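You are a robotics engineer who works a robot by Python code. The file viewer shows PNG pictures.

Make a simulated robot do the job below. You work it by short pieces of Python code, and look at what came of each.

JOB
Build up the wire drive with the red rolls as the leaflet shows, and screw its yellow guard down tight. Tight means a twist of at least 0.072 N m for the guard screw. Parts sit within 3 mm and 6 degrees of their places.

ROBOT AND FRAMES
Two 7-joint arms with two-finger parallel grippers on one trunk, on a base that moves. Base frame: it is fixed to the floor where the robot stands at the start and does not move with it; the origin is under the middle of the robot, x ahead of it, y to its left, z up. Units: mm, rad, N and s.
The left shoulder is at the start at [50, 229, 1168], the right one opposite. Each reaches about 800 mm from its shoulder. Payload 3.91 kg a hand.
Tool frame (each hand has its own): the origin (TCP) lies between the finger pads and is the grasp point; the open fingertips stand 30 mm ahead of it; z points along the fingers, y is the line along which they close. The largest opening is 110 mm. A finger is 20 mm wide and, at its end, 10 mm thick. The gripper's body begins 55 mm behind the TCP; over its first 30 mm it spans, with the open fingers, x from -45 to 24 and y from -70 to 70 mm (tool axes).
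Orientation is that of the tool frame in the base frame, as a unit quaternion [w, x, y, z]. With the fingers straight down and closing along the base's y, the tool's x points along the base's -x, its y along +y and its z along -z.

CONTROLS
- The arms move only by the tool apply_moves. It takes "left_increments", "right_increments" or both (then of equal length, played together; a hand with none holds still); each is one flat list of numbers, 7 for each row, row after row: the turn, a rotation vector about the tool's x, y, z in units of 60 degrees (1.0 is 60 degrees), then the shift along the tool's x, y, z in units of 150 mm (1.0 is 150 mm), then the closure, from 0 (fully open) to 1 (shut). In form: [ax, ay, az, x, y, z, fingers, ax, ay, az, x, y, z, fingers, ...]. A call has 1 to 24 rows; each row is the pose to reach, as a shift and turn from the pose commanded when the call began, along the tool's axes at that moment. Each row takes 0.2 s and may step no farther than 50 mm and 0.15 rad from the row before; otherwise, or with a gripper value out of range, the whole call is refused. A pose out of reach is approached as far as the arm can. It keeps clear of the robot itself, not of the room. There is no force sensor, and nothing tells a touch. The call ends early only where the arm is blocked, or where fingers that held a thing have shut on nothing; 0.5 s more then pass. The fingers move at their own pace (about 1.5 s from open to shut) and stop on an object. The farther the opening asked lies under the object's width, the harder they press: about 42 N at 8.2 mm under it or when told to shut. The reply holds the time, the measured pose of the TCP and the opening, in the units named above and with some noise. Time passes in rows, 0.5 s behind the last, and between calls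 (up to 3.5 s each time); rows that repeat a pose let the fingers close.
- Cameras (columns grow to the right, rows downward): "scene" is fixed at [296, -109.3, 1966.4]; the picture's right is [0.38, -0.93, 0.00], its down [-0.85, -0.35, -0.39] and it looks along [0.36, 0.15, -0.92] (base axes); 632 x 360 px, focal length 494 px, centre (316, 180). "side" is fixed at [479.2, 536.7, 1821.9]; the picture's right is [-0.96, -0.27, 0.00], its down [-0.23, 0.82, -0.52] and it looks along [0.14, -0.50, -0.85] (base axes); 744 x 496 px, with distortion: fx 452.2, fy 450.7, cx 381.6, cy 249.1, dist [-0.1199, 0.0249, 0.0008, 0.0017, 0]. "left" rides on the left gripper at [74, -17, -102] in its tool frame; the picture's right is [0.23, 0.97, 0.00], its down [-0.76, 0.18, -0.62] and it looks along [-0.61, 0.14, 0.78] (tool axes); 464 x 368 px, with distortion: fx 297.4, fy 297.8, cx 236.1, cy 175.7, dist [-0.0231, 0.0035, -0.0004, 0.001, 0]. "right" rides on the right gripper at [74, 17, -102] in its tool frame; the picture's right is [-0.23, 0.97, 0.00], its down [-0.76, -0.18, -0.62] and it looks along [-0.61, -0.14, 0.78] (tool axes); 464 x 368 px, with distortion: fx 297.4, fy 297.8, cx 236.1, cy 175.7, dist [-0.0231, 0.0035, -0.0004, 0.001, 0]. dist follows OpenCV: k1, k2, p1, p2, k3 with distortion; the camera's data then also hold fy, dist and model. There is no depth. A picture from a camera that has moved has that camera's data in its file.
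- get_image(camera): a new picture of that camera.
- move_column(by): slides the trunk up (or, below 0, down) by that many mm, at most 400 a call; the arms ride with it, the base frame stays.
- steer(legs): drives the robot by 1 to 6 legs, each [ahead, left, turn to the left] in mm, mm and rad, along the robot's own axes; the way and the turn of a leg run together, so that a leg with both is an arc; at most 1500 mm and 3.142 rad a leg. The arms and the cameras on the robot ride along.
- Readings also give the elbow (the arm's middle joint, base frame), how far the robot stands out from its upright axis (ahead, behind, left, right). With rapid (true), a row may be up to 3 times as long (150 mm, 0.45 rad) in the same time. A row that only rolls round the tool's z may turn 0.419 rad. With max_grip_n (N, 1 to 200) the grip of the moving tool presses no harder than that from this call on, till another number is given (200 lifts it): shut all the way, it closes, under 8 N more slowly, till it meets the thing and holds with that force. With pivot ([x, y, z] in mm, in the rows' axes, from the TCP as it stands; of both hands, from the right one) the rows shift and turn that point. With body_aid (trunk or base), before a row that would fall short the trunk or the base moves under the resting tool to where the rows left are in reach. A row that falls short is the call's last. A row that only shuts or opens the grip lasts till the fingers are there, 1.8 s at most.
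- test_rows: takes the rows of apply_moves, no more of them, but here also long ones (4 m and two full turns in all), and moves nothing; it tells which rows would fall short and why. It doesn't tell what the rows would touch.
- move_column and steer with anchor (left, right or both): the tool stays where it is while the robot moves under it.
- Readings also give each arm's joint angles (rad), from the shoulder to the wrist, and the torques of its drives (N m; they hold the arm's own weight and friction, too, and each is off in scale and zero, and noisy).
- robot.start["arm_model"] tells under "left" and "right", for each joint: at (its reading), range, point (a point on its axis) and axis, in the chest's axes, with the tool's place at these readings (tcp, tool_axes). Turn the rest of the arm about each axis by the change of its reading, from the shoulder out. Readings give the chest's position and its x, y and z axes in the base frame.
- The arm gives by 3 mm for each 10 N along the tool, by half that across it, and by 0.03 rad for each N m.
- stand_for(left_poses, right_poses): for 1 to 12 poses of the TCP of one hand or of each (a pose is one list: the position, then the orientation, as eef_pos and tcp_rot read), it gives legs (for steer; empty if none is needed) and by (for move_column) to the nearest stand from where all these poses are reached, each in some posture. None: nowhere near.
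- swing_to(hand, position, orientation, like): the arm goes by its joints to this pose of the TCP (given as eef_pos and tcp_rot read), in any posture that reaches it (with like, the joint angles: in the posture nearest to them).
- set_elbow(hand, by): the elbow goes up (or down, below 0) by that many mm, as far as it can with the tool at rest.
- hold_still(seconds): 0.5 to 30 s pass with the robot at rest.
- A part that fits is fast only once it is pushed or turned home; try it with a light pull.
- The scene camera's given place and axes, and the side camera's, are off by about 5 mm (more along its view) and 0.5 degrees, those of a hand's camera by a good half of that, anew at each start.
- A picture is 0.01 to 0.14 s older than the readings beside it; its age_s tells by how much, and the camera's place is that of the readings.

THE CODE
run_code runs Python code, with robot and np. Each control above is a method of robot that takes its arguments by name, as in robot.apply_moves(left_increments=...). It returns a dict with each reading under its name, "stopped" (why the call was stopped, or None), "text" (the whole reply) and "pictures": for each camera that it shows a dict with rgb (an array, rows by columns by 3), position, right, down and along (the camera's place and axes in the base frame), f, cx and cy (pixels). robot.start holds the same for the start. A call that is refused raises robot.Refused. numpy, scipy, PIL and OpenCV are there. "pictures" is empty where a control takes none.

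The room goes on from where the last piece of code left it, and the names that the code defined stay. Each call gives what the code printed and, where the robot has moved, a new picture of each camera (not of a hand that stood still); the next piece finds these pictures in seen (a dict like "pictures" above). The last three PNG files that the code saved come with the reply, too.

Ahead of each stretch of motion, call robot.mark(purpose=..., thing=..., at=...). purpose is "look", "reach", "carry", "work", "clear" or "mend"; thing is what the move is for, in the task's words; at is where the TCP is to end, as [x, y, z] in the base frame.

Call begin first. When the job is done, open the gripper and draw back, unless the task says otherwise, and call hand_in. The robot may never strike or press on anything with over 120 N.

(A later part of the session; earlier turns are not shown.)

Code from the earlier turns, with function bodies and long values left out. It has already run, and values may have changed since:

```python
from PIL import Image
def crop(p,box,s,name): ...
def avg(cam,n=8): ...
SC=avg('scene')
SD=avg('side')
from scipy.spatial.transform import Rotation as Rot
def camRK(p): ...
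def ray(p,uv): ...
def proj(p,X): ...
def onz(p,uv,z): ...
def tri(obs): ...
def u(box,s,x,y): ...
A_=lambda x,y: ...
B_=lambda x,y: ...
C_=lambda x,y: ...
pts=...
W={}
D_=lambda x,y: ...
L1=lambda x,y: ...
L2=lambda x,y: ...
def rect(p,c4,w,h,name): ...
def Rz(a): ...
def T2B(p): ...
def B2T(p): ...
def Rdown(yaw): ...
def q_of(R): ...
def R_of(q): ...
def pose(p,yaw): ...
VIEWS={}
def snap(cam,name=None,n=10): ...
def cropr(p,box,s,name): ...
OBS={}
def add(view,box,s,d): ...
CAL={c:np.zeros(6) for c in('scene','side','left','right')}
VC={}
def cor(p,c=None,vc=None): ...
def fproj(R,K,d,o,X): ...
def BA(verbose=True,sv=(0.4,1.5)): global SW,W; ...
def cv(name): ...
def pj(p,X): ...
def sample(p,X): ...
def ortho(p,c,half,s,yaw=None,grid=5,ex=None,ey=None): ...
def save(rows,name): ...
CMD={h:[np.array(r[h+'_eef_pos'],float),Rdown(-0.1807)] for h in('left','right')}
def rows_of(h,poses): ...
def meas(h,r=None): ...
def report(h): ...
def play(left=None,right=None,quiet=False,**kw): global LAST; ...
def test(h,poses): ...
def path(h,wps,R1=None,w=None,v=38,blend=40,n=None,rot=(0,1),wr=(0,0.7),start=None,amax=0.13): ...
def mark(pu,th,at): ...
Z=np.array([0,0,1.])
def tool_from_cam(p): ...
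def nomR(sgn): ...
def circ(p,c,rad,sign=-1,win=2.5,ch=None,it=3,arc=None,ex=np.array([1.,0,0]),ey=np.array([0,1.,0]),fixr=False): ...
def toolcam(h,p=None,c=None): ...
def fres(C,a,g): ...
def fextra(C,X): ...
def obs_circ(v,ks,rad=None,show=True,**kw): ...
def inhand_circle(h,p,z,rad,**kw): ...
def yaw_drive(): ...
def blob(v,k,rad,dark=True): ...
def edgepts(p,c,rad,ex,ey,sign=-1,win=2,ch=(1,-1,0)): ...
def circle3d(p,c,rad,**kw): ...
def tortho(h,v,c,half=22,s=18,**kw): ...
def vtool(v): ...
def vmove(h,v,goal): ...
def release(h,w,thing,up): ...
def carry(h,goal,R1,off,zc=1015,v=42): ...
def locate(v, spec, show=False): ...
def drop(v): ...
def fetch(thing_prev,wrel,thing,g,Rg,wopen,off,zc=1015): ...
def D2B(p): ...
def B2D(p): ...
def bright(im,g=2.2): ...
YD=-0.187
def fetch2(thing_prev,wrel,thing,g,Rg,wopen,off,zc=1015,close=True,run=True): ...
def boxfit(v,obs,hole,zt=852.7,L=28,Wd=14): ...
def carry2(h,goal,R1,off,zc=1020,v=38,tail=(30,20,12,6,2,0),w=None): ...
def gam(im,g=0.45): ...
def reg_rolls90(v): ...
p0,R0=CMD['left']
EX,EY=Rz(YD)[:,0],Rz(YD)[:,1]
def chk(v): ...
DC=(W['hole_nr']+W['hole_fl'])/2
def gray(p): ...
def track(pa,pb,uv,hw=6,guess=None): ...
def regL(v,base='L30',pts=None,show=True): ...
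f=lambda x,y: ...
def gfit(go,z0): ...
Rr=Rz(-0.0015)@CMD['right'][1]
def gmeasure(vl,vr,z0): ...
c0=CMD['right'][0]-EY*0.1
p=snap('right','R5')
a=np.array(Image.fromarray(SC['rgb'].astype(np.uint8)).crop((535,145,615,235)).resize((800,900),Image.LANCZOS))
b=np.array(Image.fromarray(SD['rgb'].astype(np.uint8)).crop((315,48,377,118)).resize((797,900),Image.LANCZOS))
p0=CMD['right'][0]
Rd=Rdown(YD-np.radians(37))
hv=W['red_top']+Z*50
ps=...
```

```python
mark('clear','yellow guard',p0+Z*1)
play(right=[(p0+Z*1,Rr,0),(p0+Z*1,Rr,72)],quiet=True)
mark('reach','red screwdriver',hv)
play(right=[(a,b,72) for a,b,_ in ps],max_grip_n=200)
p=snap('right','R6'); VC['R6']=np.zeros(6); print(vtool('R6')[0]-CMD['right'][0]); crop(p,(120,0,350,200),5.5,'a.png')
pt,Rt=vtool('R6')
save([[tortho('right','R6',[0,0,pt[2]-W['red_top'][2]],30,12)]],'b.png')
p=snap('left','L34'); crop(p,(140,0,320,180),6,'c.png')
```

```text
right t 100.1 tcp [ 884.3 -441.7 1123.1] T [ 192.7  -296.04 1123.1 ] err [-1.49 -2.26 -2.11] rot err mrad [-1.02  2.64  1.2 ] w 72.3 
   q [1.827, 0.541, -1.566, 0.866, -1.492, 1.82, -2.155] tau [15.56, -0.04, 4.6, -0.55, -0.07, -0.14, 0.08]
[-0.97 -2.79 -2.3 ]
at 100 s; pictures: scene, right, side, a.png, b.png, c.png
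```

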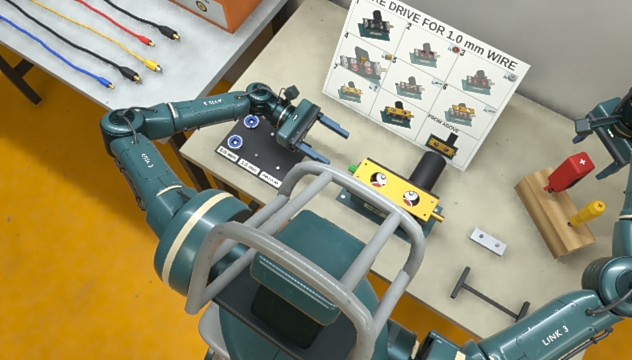

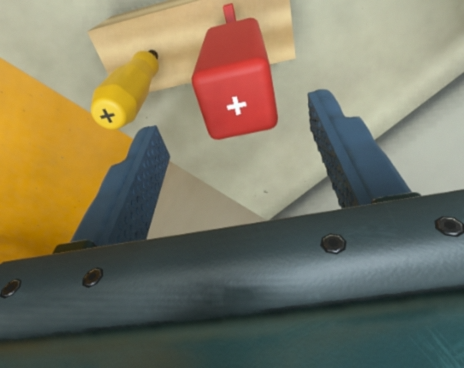

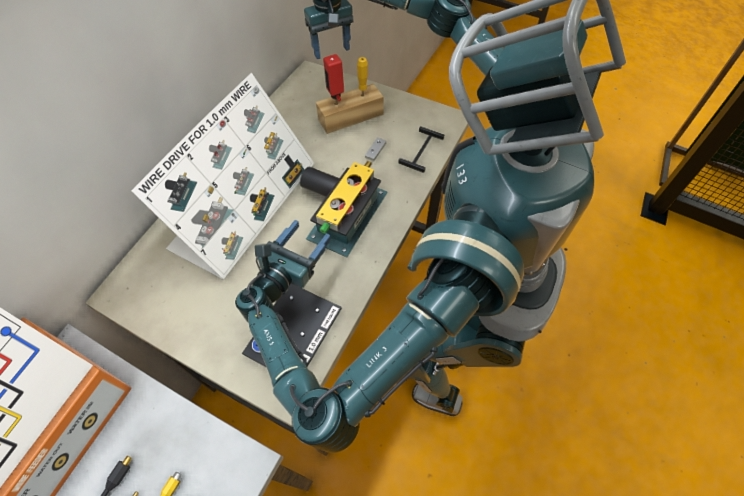

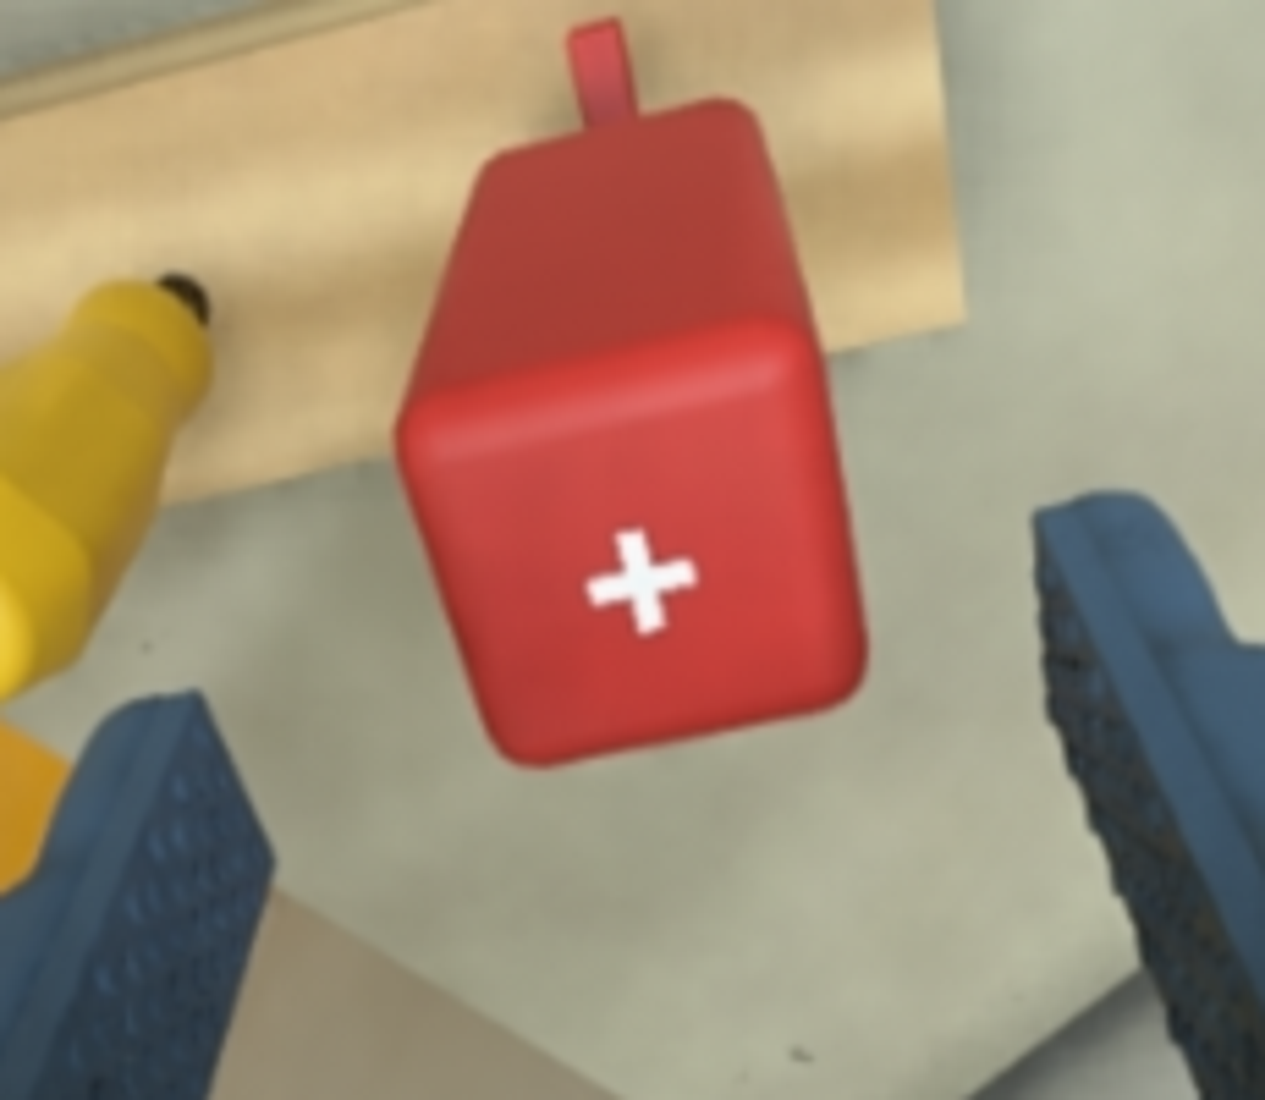

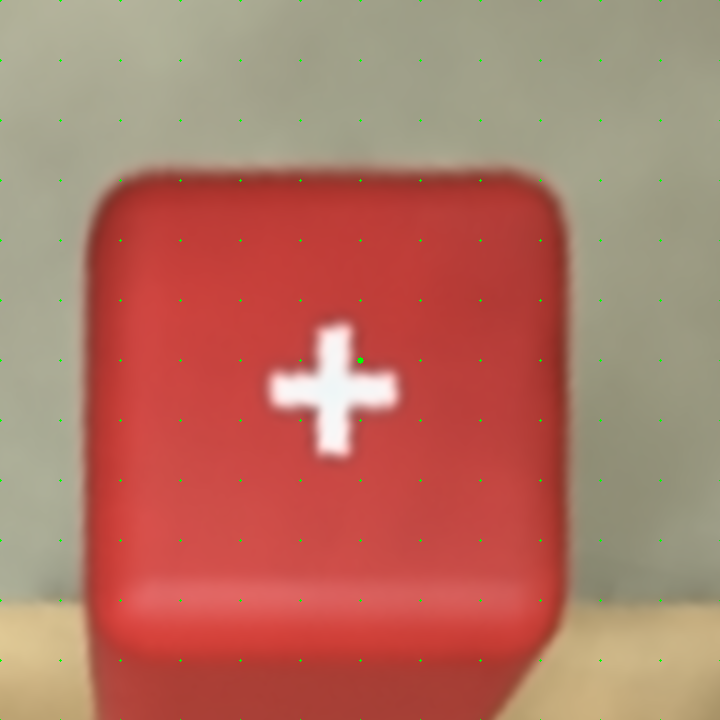

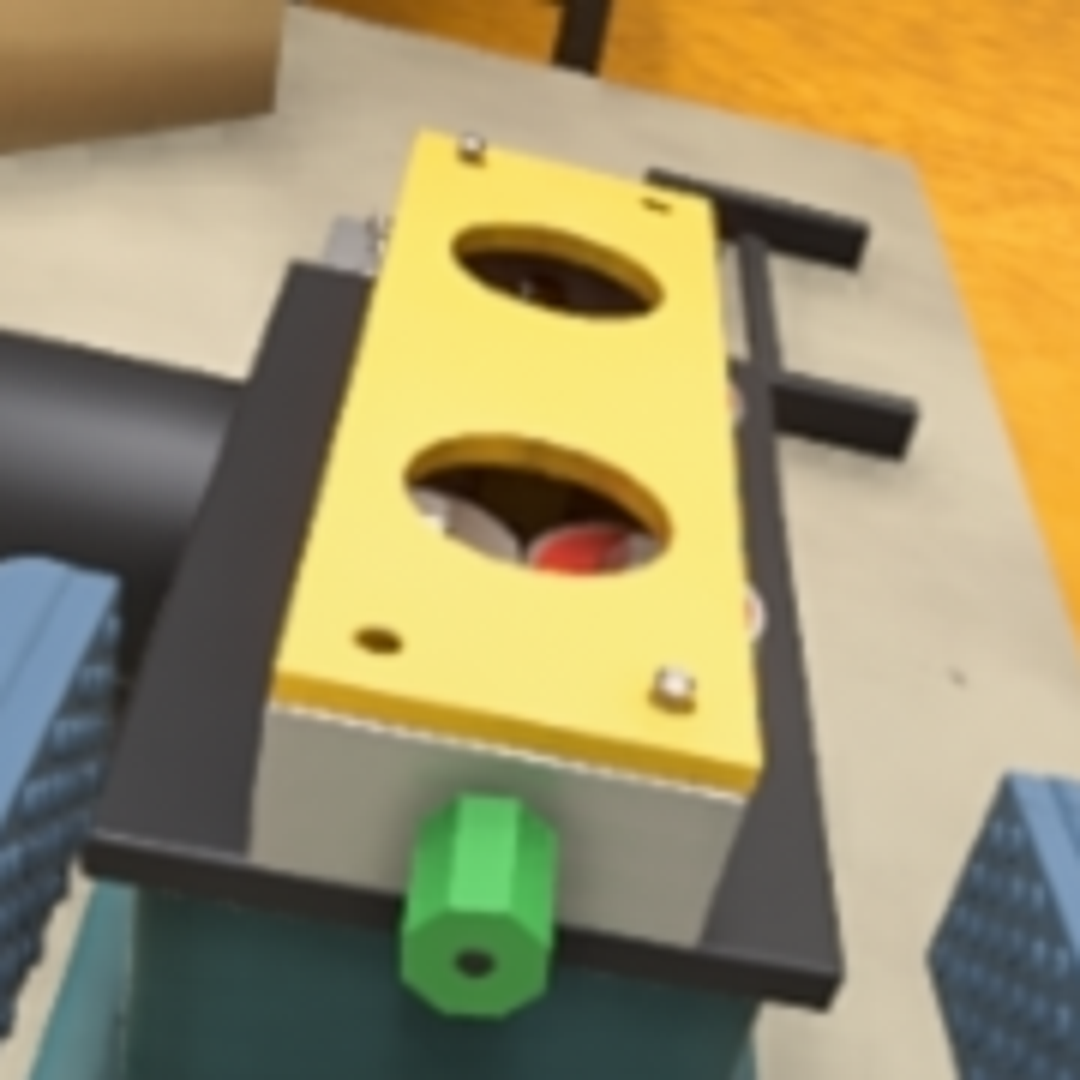

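```python
add('R6',(120,0),5.5,dict(red_top=(641,581),yel_hole=(184,299)))
g_=gray(VIEWS['R6'])[107:125,98:118]; wgt=np.clip(np.median(g_)-25-g_,0,None); yy,xx=np.mgrid[107:125,98:118]; OBS[('R6','yel_top')]=((wgt*xx).sum()/wgt.sum(),(wgt*yy).sum()/wgt.sum()); print(OBS[('R6','yel_top')])
OBS[('R0','red_hole')]=(365-1018/5.5-0.5,250-206/5.5-0.5); OBS[('R0','yel_hole')]=(365-1284/5.5-0.5,250-286/5.5-0.5)
drop('R4')
BA(False,sv=(0.6,2)); print((W['hole_nr']+W['hole_fl'])/2-DC); DC=(W['hole_nr']+W['hole_fl'])/2; print(CAL['right'],VC['R6'],VC['R3'])
pt,Rt=vtool('R6')
for k in['red_top','red_hole','yel_top','yel_hole','scr_l','scr_r']: print(k,W[k],B2D(W[k]),SW[k],Rt.T@(W[k]-pt))
ax=W['red_top']; f_=-Rd[:,0]; l_=Rd[:,1]
save([[ortho(cv('R6'),ax-f_*20-Z*80,(95,40),5,ex=Z,ey=l_,grid=10),ortho(cv('SC'),ax-f_*20-Z*80,(95,40),5,ex=Z,ey=l_,grid=10),ortho(cv('SD'),ax-f_*20-Z*80,(95,40),5,ex=Z,ey=l_,grid=10),ortho(cv('R0'),ax-f_*20-Z*80,(95,40),5,ex=Z,ey=l_,grid=10)]],'a.png')
```

```text
(np.float64(106.90041162084836), np.float64(115.49409278141195))
[-0.07  0.09 -0.01]
[ 1.4   0.75  3.19  4.69 -1.72  0.69] [-0.02  0.15 -0.03  0.66  0.67  0.41] [ 0.6   0.47  0.24  1.01 -1.22 -0.04]
red_top [ 884.45 -438.74 1076.43] [ 197.03 -297.25  132.39] [0.79 0.88 1.65] [ 3.02  2.4  46.63]
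red_hole [ 886.76 -441.58  919.37] [ 199.83 -299.61  -24.68] [1.33 1.2  1.92] [ -0.43   2.78 203.7 ]
yel_top [ 820.58 -499.57 1046.23] [ 145.59 -368.89  102.19] [0.59 0.94 1.21] [  1.27 -85.67  77.16]
yel_hole [ 822.33 -496.29  921.82] [ 146.7  -365.35  -22.23] [0.72 0.9  1.35] [  2.67 -81.69 201.56]
scr_l [ 743.87 -333.11  868.79] [  39.27 -219.59  -75.25] [0.97 0.92 2.22] [176.11 -29.26 254.17]
scr_r [ 736.83 -372.65  867.49] [  39.7  -259.75  -76.55] [0.96 1.08 2.26] [151.68 -61.14 255.62]
at 100 s; pictures: a.png
```

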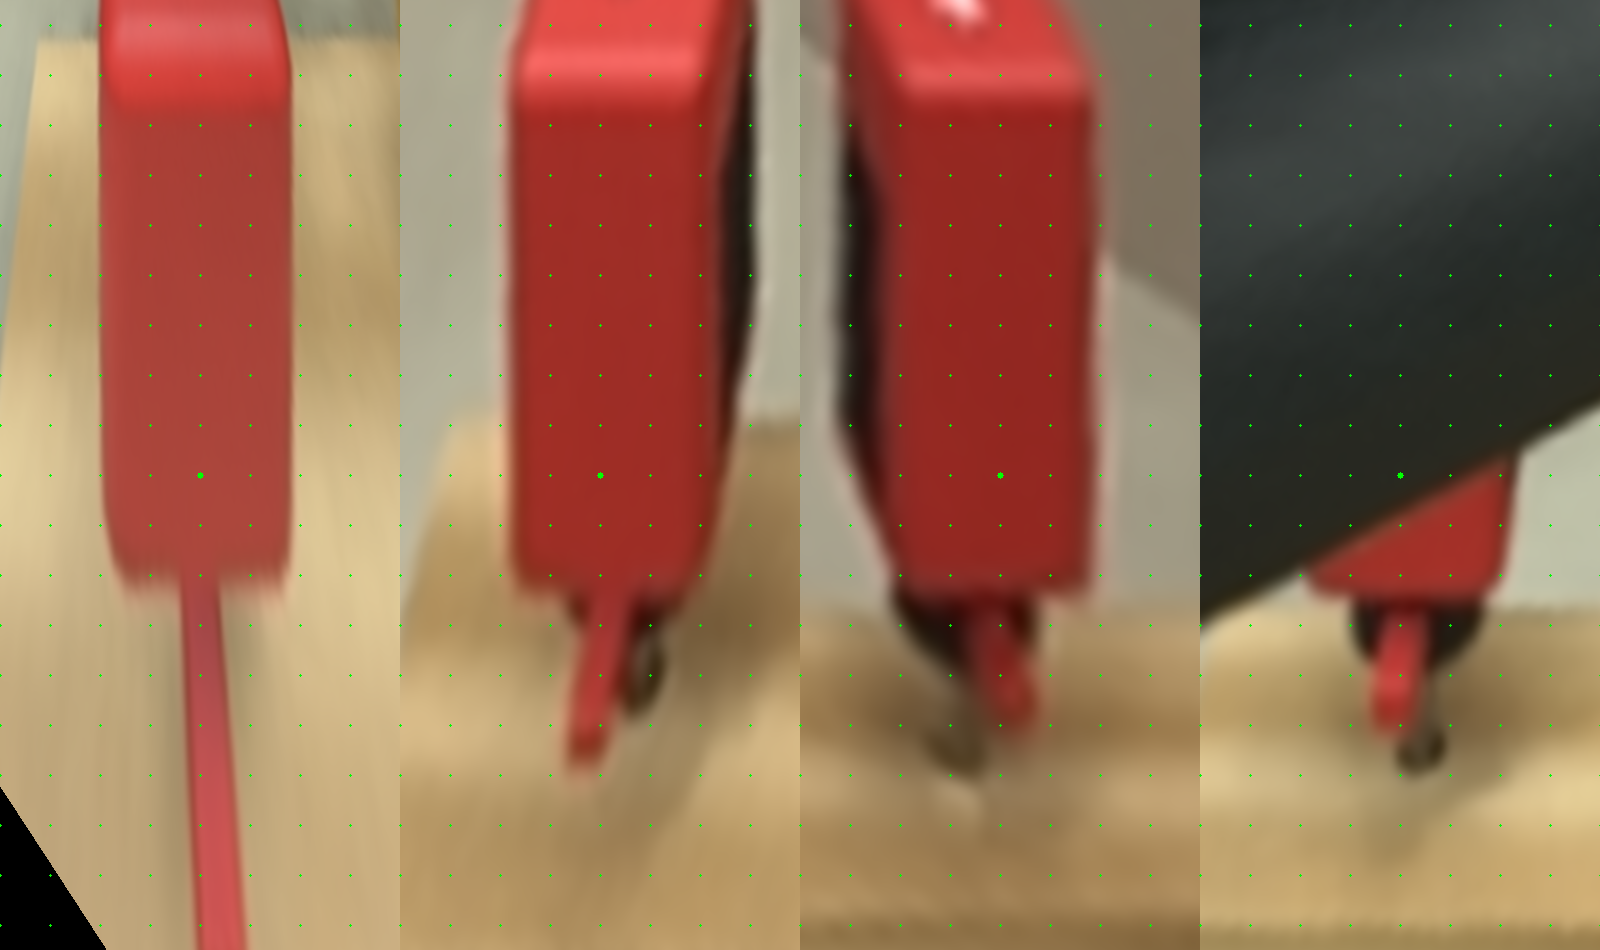

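```python
Rdg=CMD['right'][1]@Rot.from_rotvec([0,-0.014,0]).as_matrix(); print(Rt.T@Rdg[:,2])
c=CMD['right'][0]+Rt@np.array([2.3,2.4,46.6+42]); 
mark('reach','red screwdriver',c)
ps=path('right',[c-Rdg[:,2]*70,c],Rdg,v=20,blend=8,rot=(0,0.4))
play(right=ps+[(c,Rdg,0)])
HOME=(c.copy(),Rdg.copy())
p=snap('right','R7'); VC['R7']=np.zeros(6); print(vtool('R7')[0]-CMD['right'][0]); crop(p,(0,0,464,280),3,'a.png')
q=snap('side','SD3'); crop(q,(300,0,400,135),8,'b.png')
```

```text
[-0.01  0.    1.  ]
right t 103.1 tcp [ 886.  -437.2 1035.9] T [ 193.53 -291.3  1035.9 ] err [ 0.16 -0.76 -0.7 ] rot err mrad [0.82 2.71 1.19] w 41.7 
   q [1.681, 0.614, -1.583, 1.023, -1.531, 1.656, -2.082] tau [15.67, 0.05, 5.43, -0.57, 0.0, -0.12, -0.1]
[-0.1  -2.62 -1.05]
at 103 s; pictures: scene, right, side, a.png, b.png
```

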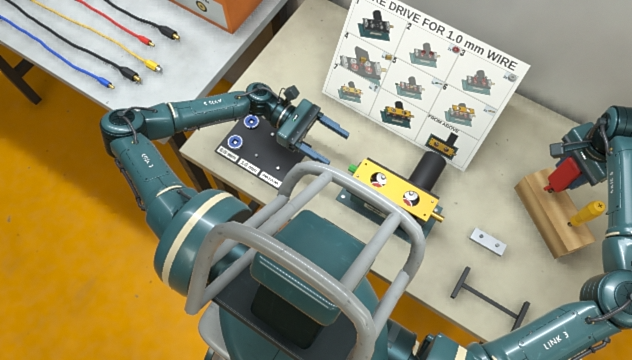

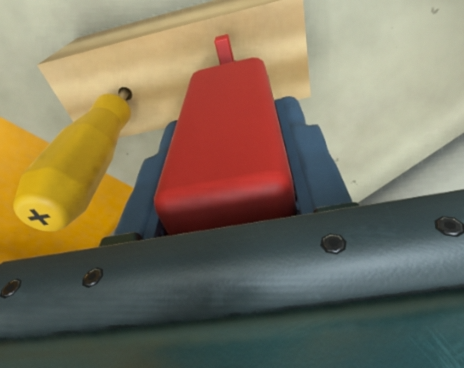

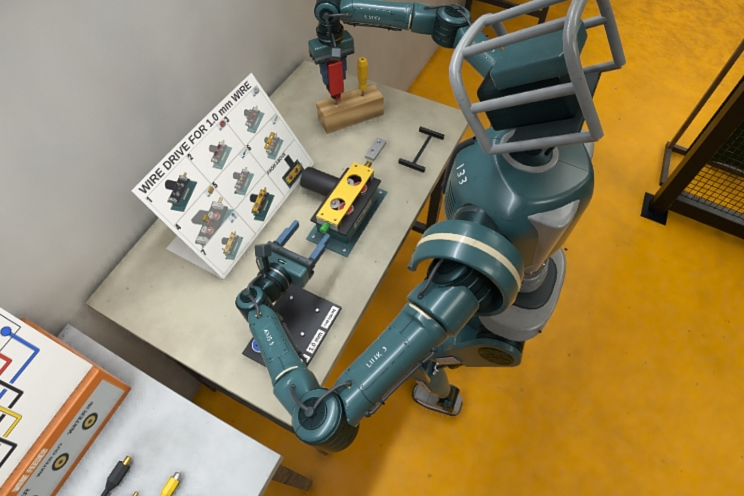

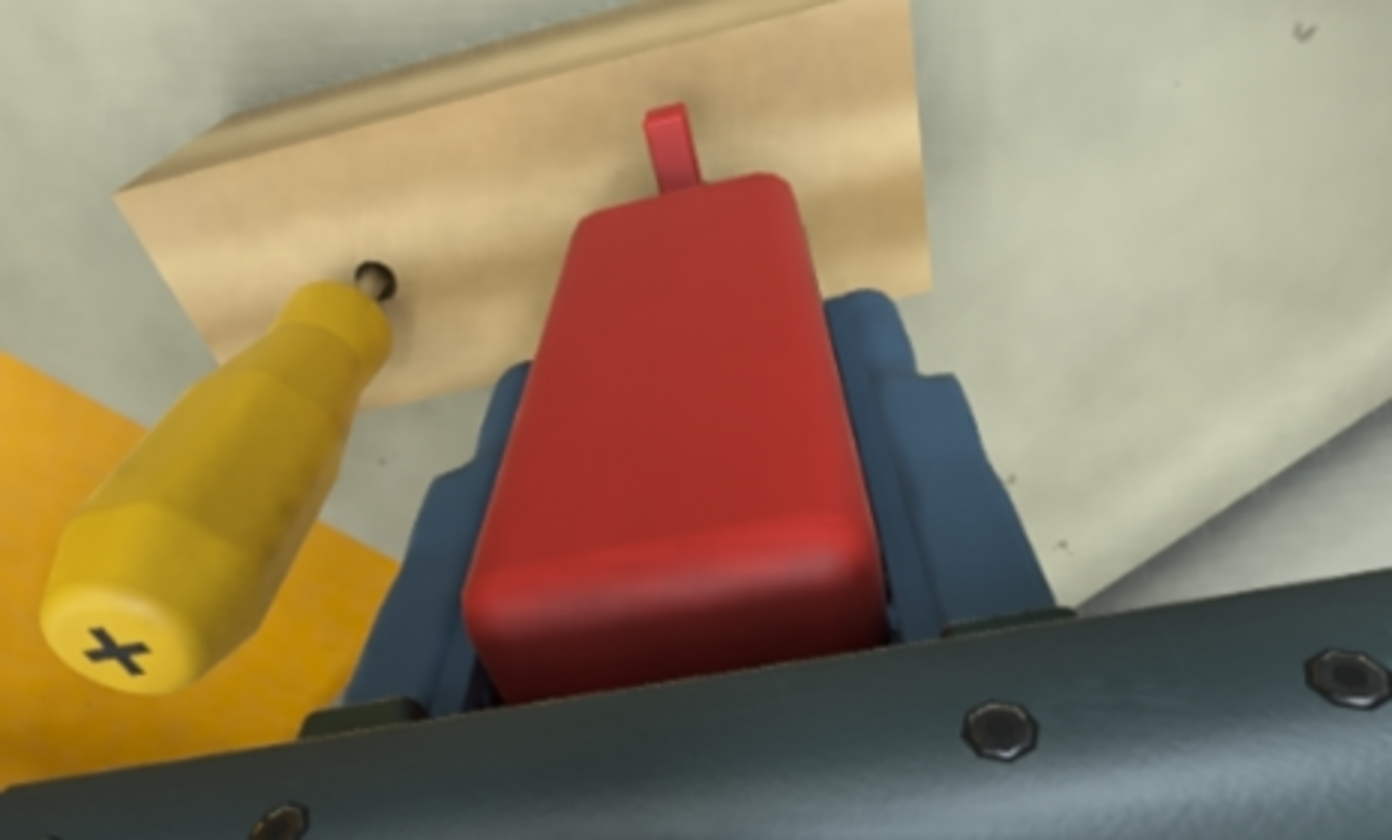

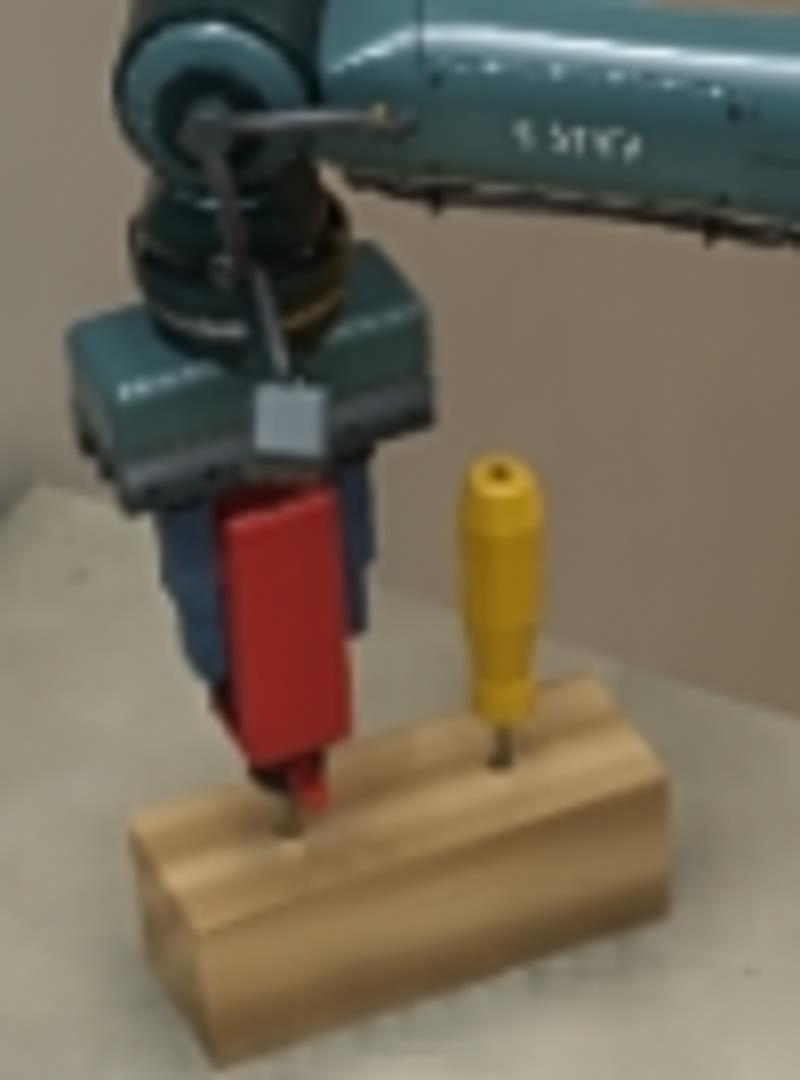

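```python
add('R7',(0,0),3,dict(yel_top=(117,651),yel_hole=(375,281)))
p0=CMD['right'][0].copy(); Rv=Rot.from_rotvec([0.002,-0.0025,0]).as_matrix()@Rd
offR=np.array([0,-2.2,-1.5]); hv=np.r_[W['scr_l'][:2],1088]; c=hv-offR
up=-Rdg[:,2]
ps=[(p0+up*z,Rdg,0) for z in(4,12,24,40,58,76)]
ps2=path('right',[p0+up*100,np.r_[c[:2],1132],c],Rv,v=26,blend=25,start=(p0+up*76,Rdg,0))
mark('carry','red screwdriver',hv)
play(right=ps+ps2[1:])
p=snap('right','R8'); VC['R8']=np.zeros(6); pt,Rt=vtool('R8'); print(pt-CMD['right'][0],Rt[:,2]*1000); crop(p,(130,0,330,120),7,'a.png')
q=snap('side','SD4'); crop(q,(335,65,415,175),9,'b.png')
q=snap('scene','SC4'); crop(q,(450,170,570,270),9,'c.png')
```

```text
right t 107.2 tcp [ 741.9 -331.7 1088.4] T [  32.33 -214.43 1088.4 ] err [-1.97 -0.79 -1.1 ] rot err mrad [-2.   2.5  1.2] w 41.7 
   q [1.799, 0.853, -1.508, 1.831, -1.361, 1.758, -1.489] tau [12.2, -1.0, 7.33, -1.82, -0.07, -0.09, -0.07]
[-0.58 -0.99 -1.53] [   -1.63     1.04 -1000.  ]
at 107 s; pictures: scene, right, side, a.png, b.png, c.png
```

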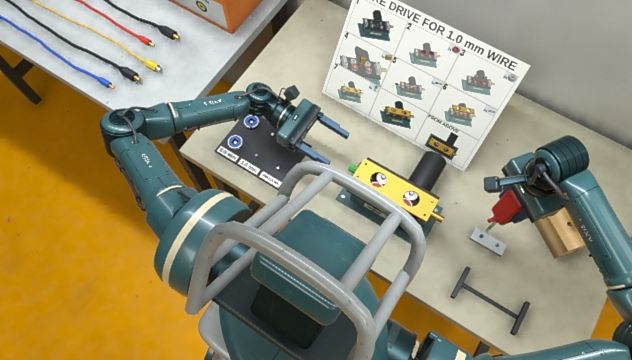

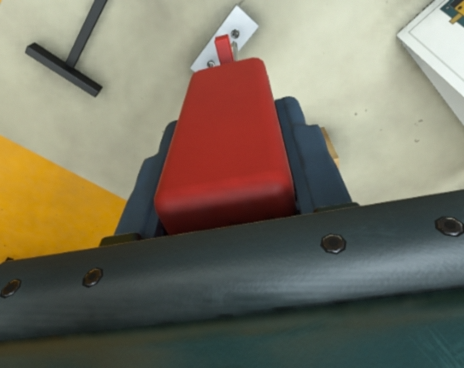

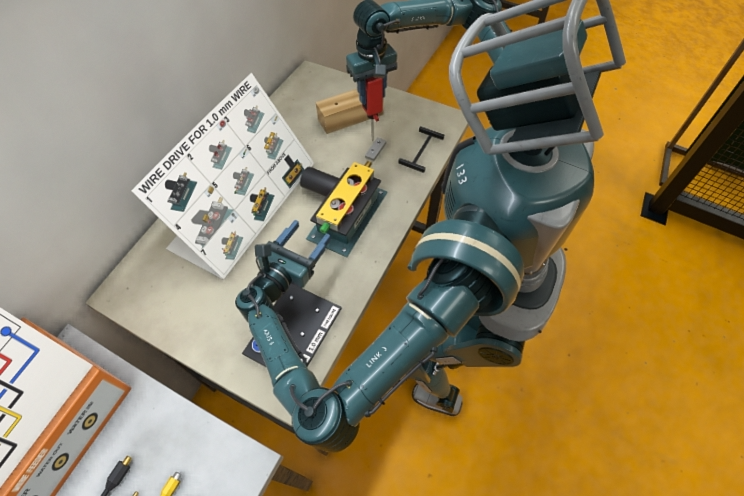

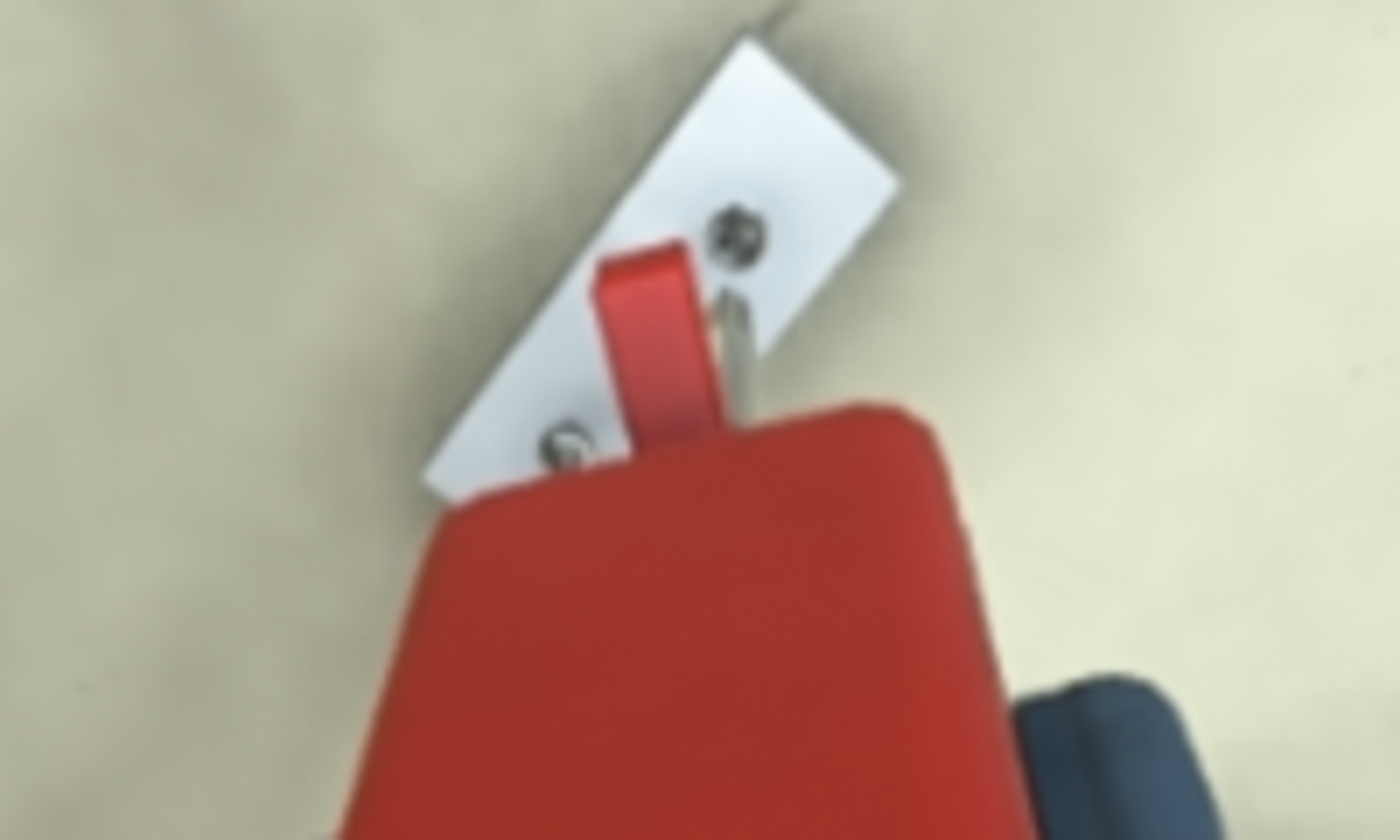

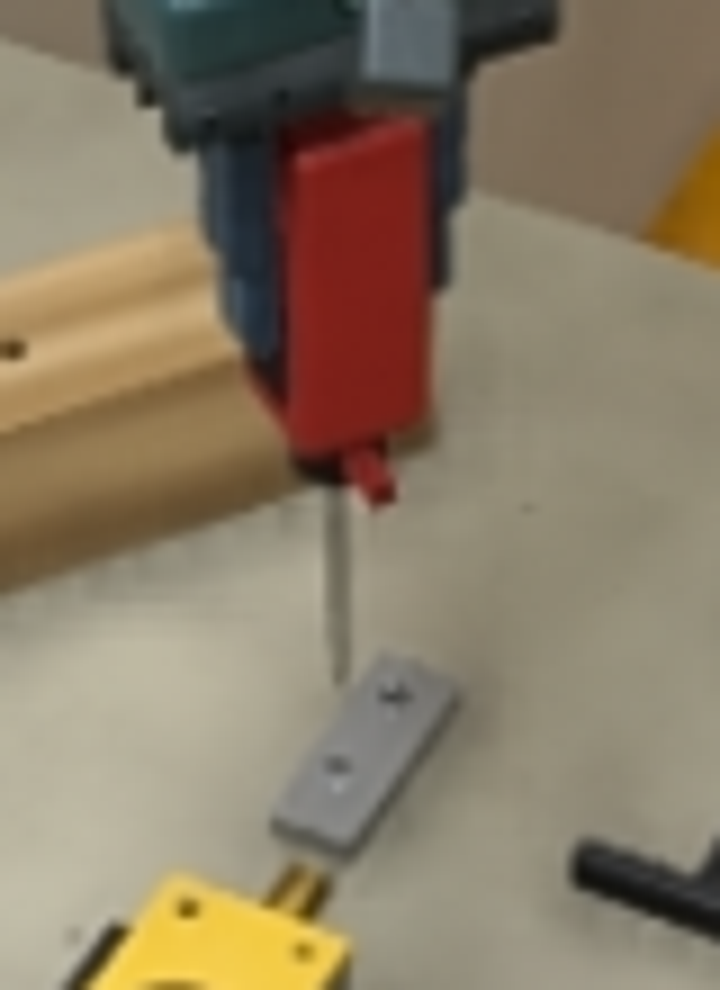

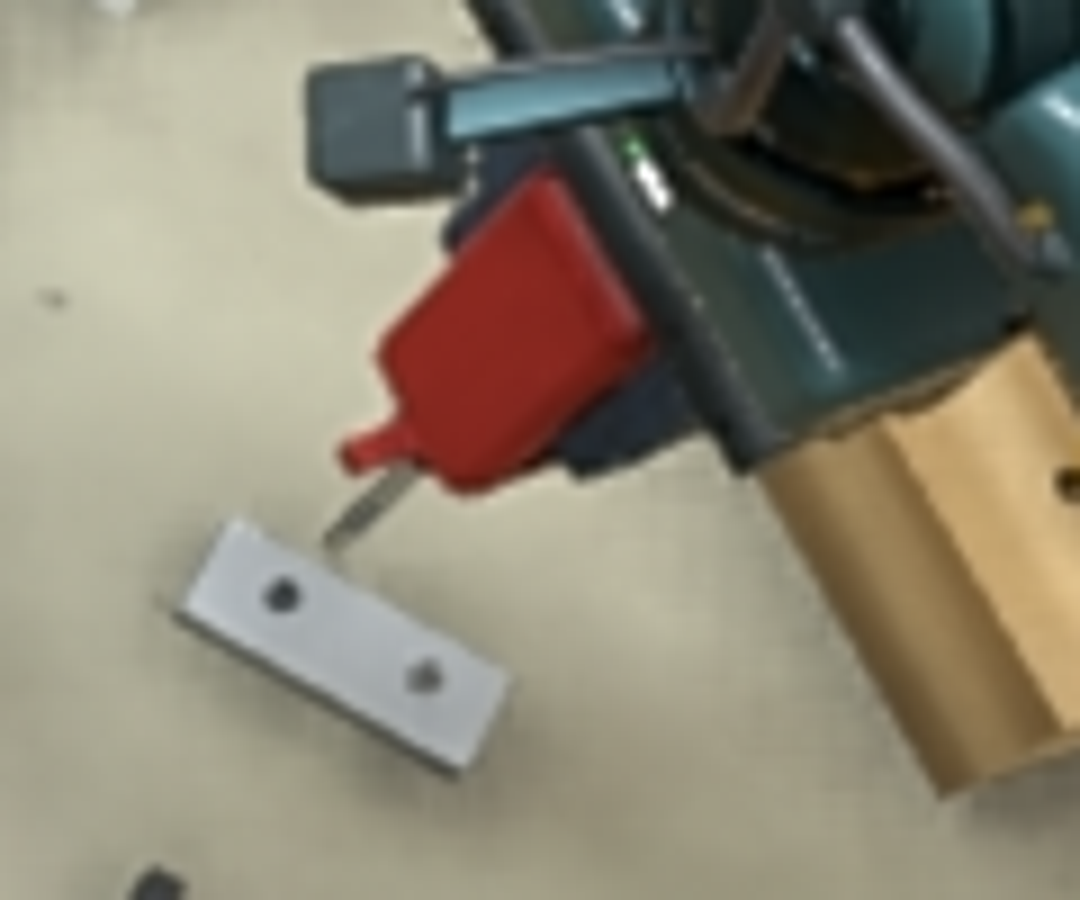

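```python
add('R8',(130,0),7,dict(h_nl=(747,31),h_fl=(904,184),h_nr=(420,480),scr_l=(737,237),scr_r=(567,447)))
add('R0',(30,0),7,dict(h_nl=(1258,655),h_fl=(1290,778),h_fr=(958,852),h_nr=(905,737)))
add('SC',(450,170),9,dict(h_nl=(180,604),h_fl=(233,513),h_fr=(514,678),h_nr=(463,770),scr_l=(282,595),scr_r=(425,678),red_hole=(1074,484)))
add('SD',(335,65),9,dict(red_hole=(12,349)))
add('L3',(0,0),3,dict(h_nl=(59,228),h_fl=(78,331)))
BA(False,sv=(0.6,2)); DC=(W['hole_nr']+W['hole_fl'])/2; print(CAL['right'],VC['R8'],VC['R7'])
for v,b in(('SC4','SC'),('SD4','SD')): VC[v]=VC[b]
pt,Rt=vtool('R8')
for k in['red_hole','h_nl','h_fl','h_nr','h_fr','scr_l','scr_r']: print(k,W[k],B2D(W[k]),SW[k],Rt.T@(W[k]-pt))
X,e=tri([(cv('R8'),u((130,0),7,728,288)),(cv('SC4'),u((450,170),9,325,548)),(cv('SD4'),u((335,65),9,341,690))]); print(X,e,Rt.T@(X-pt))
def vortho(p,c,half,s,grid=5):
    d=np.array(c)-p['position']; d[2]=0; d/=np.linalg.norm(d); return ortho(p,c,half,s,ex=Z,ey=np.cross(Z,d),grid=grid)
cc=np.r_[W['scr_l'][:2],910]
save([[vortho(cv(v),cc,(60,20),8) for v in('SC4','SD4','R8')]],'a.png')
save([[ortho(cv(v),W[k],10,16,yaw=YD,grid=2) for v in('SC4','SD4','R0','R8')] for k in('scr_l','scr_r')],'b.png')
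pt7,Rt7=vtool('R7'); print(Rt7.T@(W['red_hole']-pt7))
```

```text
[ 1.36  0.71  3.17  4.98 -1.71  0.09] [-0.    0.19  0.03  0.68  0.16 -0.21] [-0.39 -0.32 -0.35 -0.39  0.56 -0.68]
red_hole [ 915.16 -503.29  864.64] [ 239.18 -354.94  -79.43] [1.85 1.88 2.94] [-242.47   12.26  223.18]
h_nl [ 733.45 -310.59  861.34] [  24.82 -199.38  -82.73] [0.48 0.53 1.11] [ 22.34   7.27 226.8 ]
h_fl [ 762.51 -316.61  862.03] [  54.49 -199.89  -82.04] [0.57 0.56 1.17] [ -1.65  24.73 226.06]
h_nr [ 718.72 -389.02  862.84] [  24.93 -279.17  -81.23] [0.63 0.95 2.13] [-25.82 -56.36 225.28]
h_fr [ 749.47 -395.98  857.38] [  56.43 -280.3   -86.69] [2.09 2.03 5.16] [-51.65 -38.27 230.7 ]
scr_l [ 744.2  -333.15  868.39] [  39.57 -219.55  -75.68] [0.6  0.64 1.71] [ -1.58   0.05 219.72]
scr_r [ 736.15 -371.73  868.66] [  38.84 -258.95  -75.41] [0.61 0.8  1.74] [-24.73 -31.84 219.45]
[ 742.42 -331.01  908.73] [0.74 1.09 0.44] [  1.25   0.15 179.39]
[-66.23 -21.2  171.6 ]
at 107 s; pictures: a.png, b.png
```

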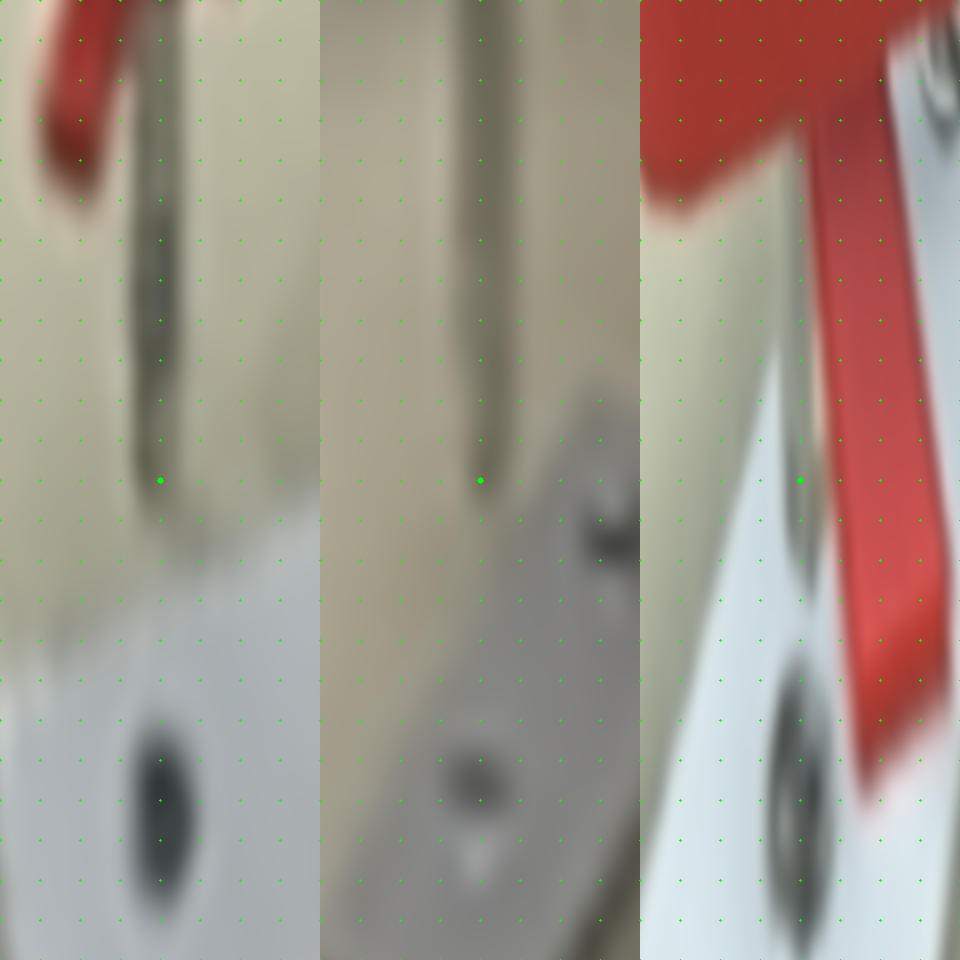

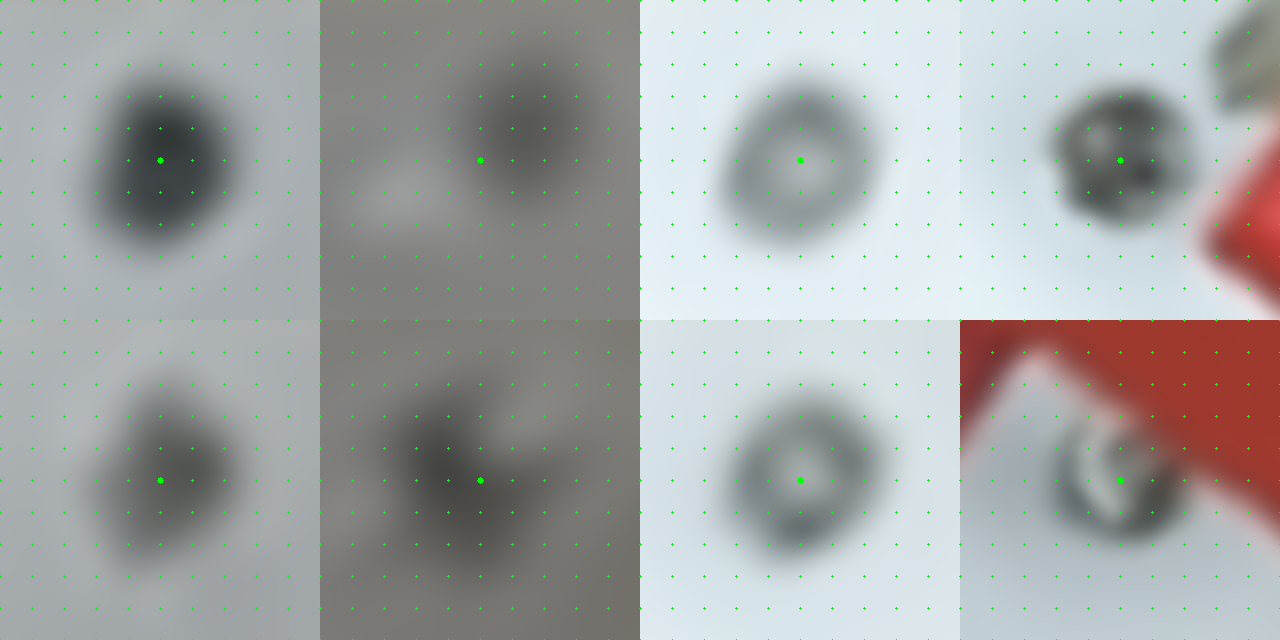

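```python
OBS[('SC','red_hole')]=pts['red_hole'][0]; W['red_hole']=np.array([886.8,-441.6,920.])
BA(False,sv=(0.6,2)); DC=(W['hole_nr']+W['hole_fl'])/2
for v,b in(('SC4','SC'),('SD4','SD')): VC[v]=VC[b]
pt,Rt=vtool('R8'); TIP=np.array([0.3,0,181.5])
for k in['red_hole','h_nl','h_fl','scr_l','scr_r']: print(k,W[k],B2D(W[k]),SW[k],Rt.T@(W[k]-pt))
pt7,Rt7=vtool('R7'); print(Rt7.T@(W['red_hole']-pt7))
d=np.r_[W['scr_l'][:2],874]-(pt+Rt@TIP); print(d); c=CMD['right'][0]+d
mark('reach','first guard screw',pt+d)
play(right=path('right',[c],v=12))
def look3(n,cc,half=(22,14),s=14):
    for cam,v,b in(('right','R',None),('scene','SC','SC'),('side','SD','SD')):
        snap(cam,v+n); VC[v+n]=np.zeros(6) if b is None else VC[b]
    save([[vortho(cv(v+n),cc,half,s) for v in('SC','SD')]+[ortho(cv('R'+n),cc,half,s,yaw=YD-np.radians(37))]],'b.png')
    crop(VIEWS['R'+n],(190,0,280,80),12,'a.png')
look3('9',W['scr_l'])
pt,Rt=vtool('R9'); print(pt+Rt@TIP-W['scr_l'])
crop(VIEWS['L34'],(185,25,215,55),25,'c.png')
```

```text
red_hole [ 886.92 -441.67  919.1 ] [ 199.98 -299.66  -24.92] [1.3  1.18 1.88] [-177.78   32.73  168.79]
h_nl [ 733.54 -310.71  861.15] [  24.93 -199.49  -82.87] [0.48 0.53 1.11] [ 22.22   7.27 226.99]
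h_fl [ 762.61 -316.72  861.86] [  54.61 -200.    -82.16] [0.57 0.56 1.17] [ -1.78  24.75 226.24]
scr_l [ 744.33 -333.31  868.04] [  39.73 -219.7   -75.98] [0.6  0.64 1.7 ] [ -1.76   0.05 220.08]
scr_r [ 736.31 -371.96  868.24] [  39.03 -259.17  -75.78] [0.61 0.8  1.74] [-24.98 -31.87 219.87]
[ -2.12  -0.58 116.49]
[  1.37  -1.47 -32.62]
right t 108.5 tcp [ 744.5 -334.5 1054.1] T [  35.4 -216.7 1054.1] err [-0.74 -2.12 -2.78] rot err mrad [-2.   2.5  1.2] w 41.7 
   q [1.763, 0.873, -1.566, 1.857, -1.41, 1.681, -1.496] tau [12.63, -0.66, 7.58, -1.44, 0.07, -0.06, 0.01]
[-0.57 -0.85  4.06]
at 108 s; pictures: scene, right, side, b.png, a.png, c.png
```

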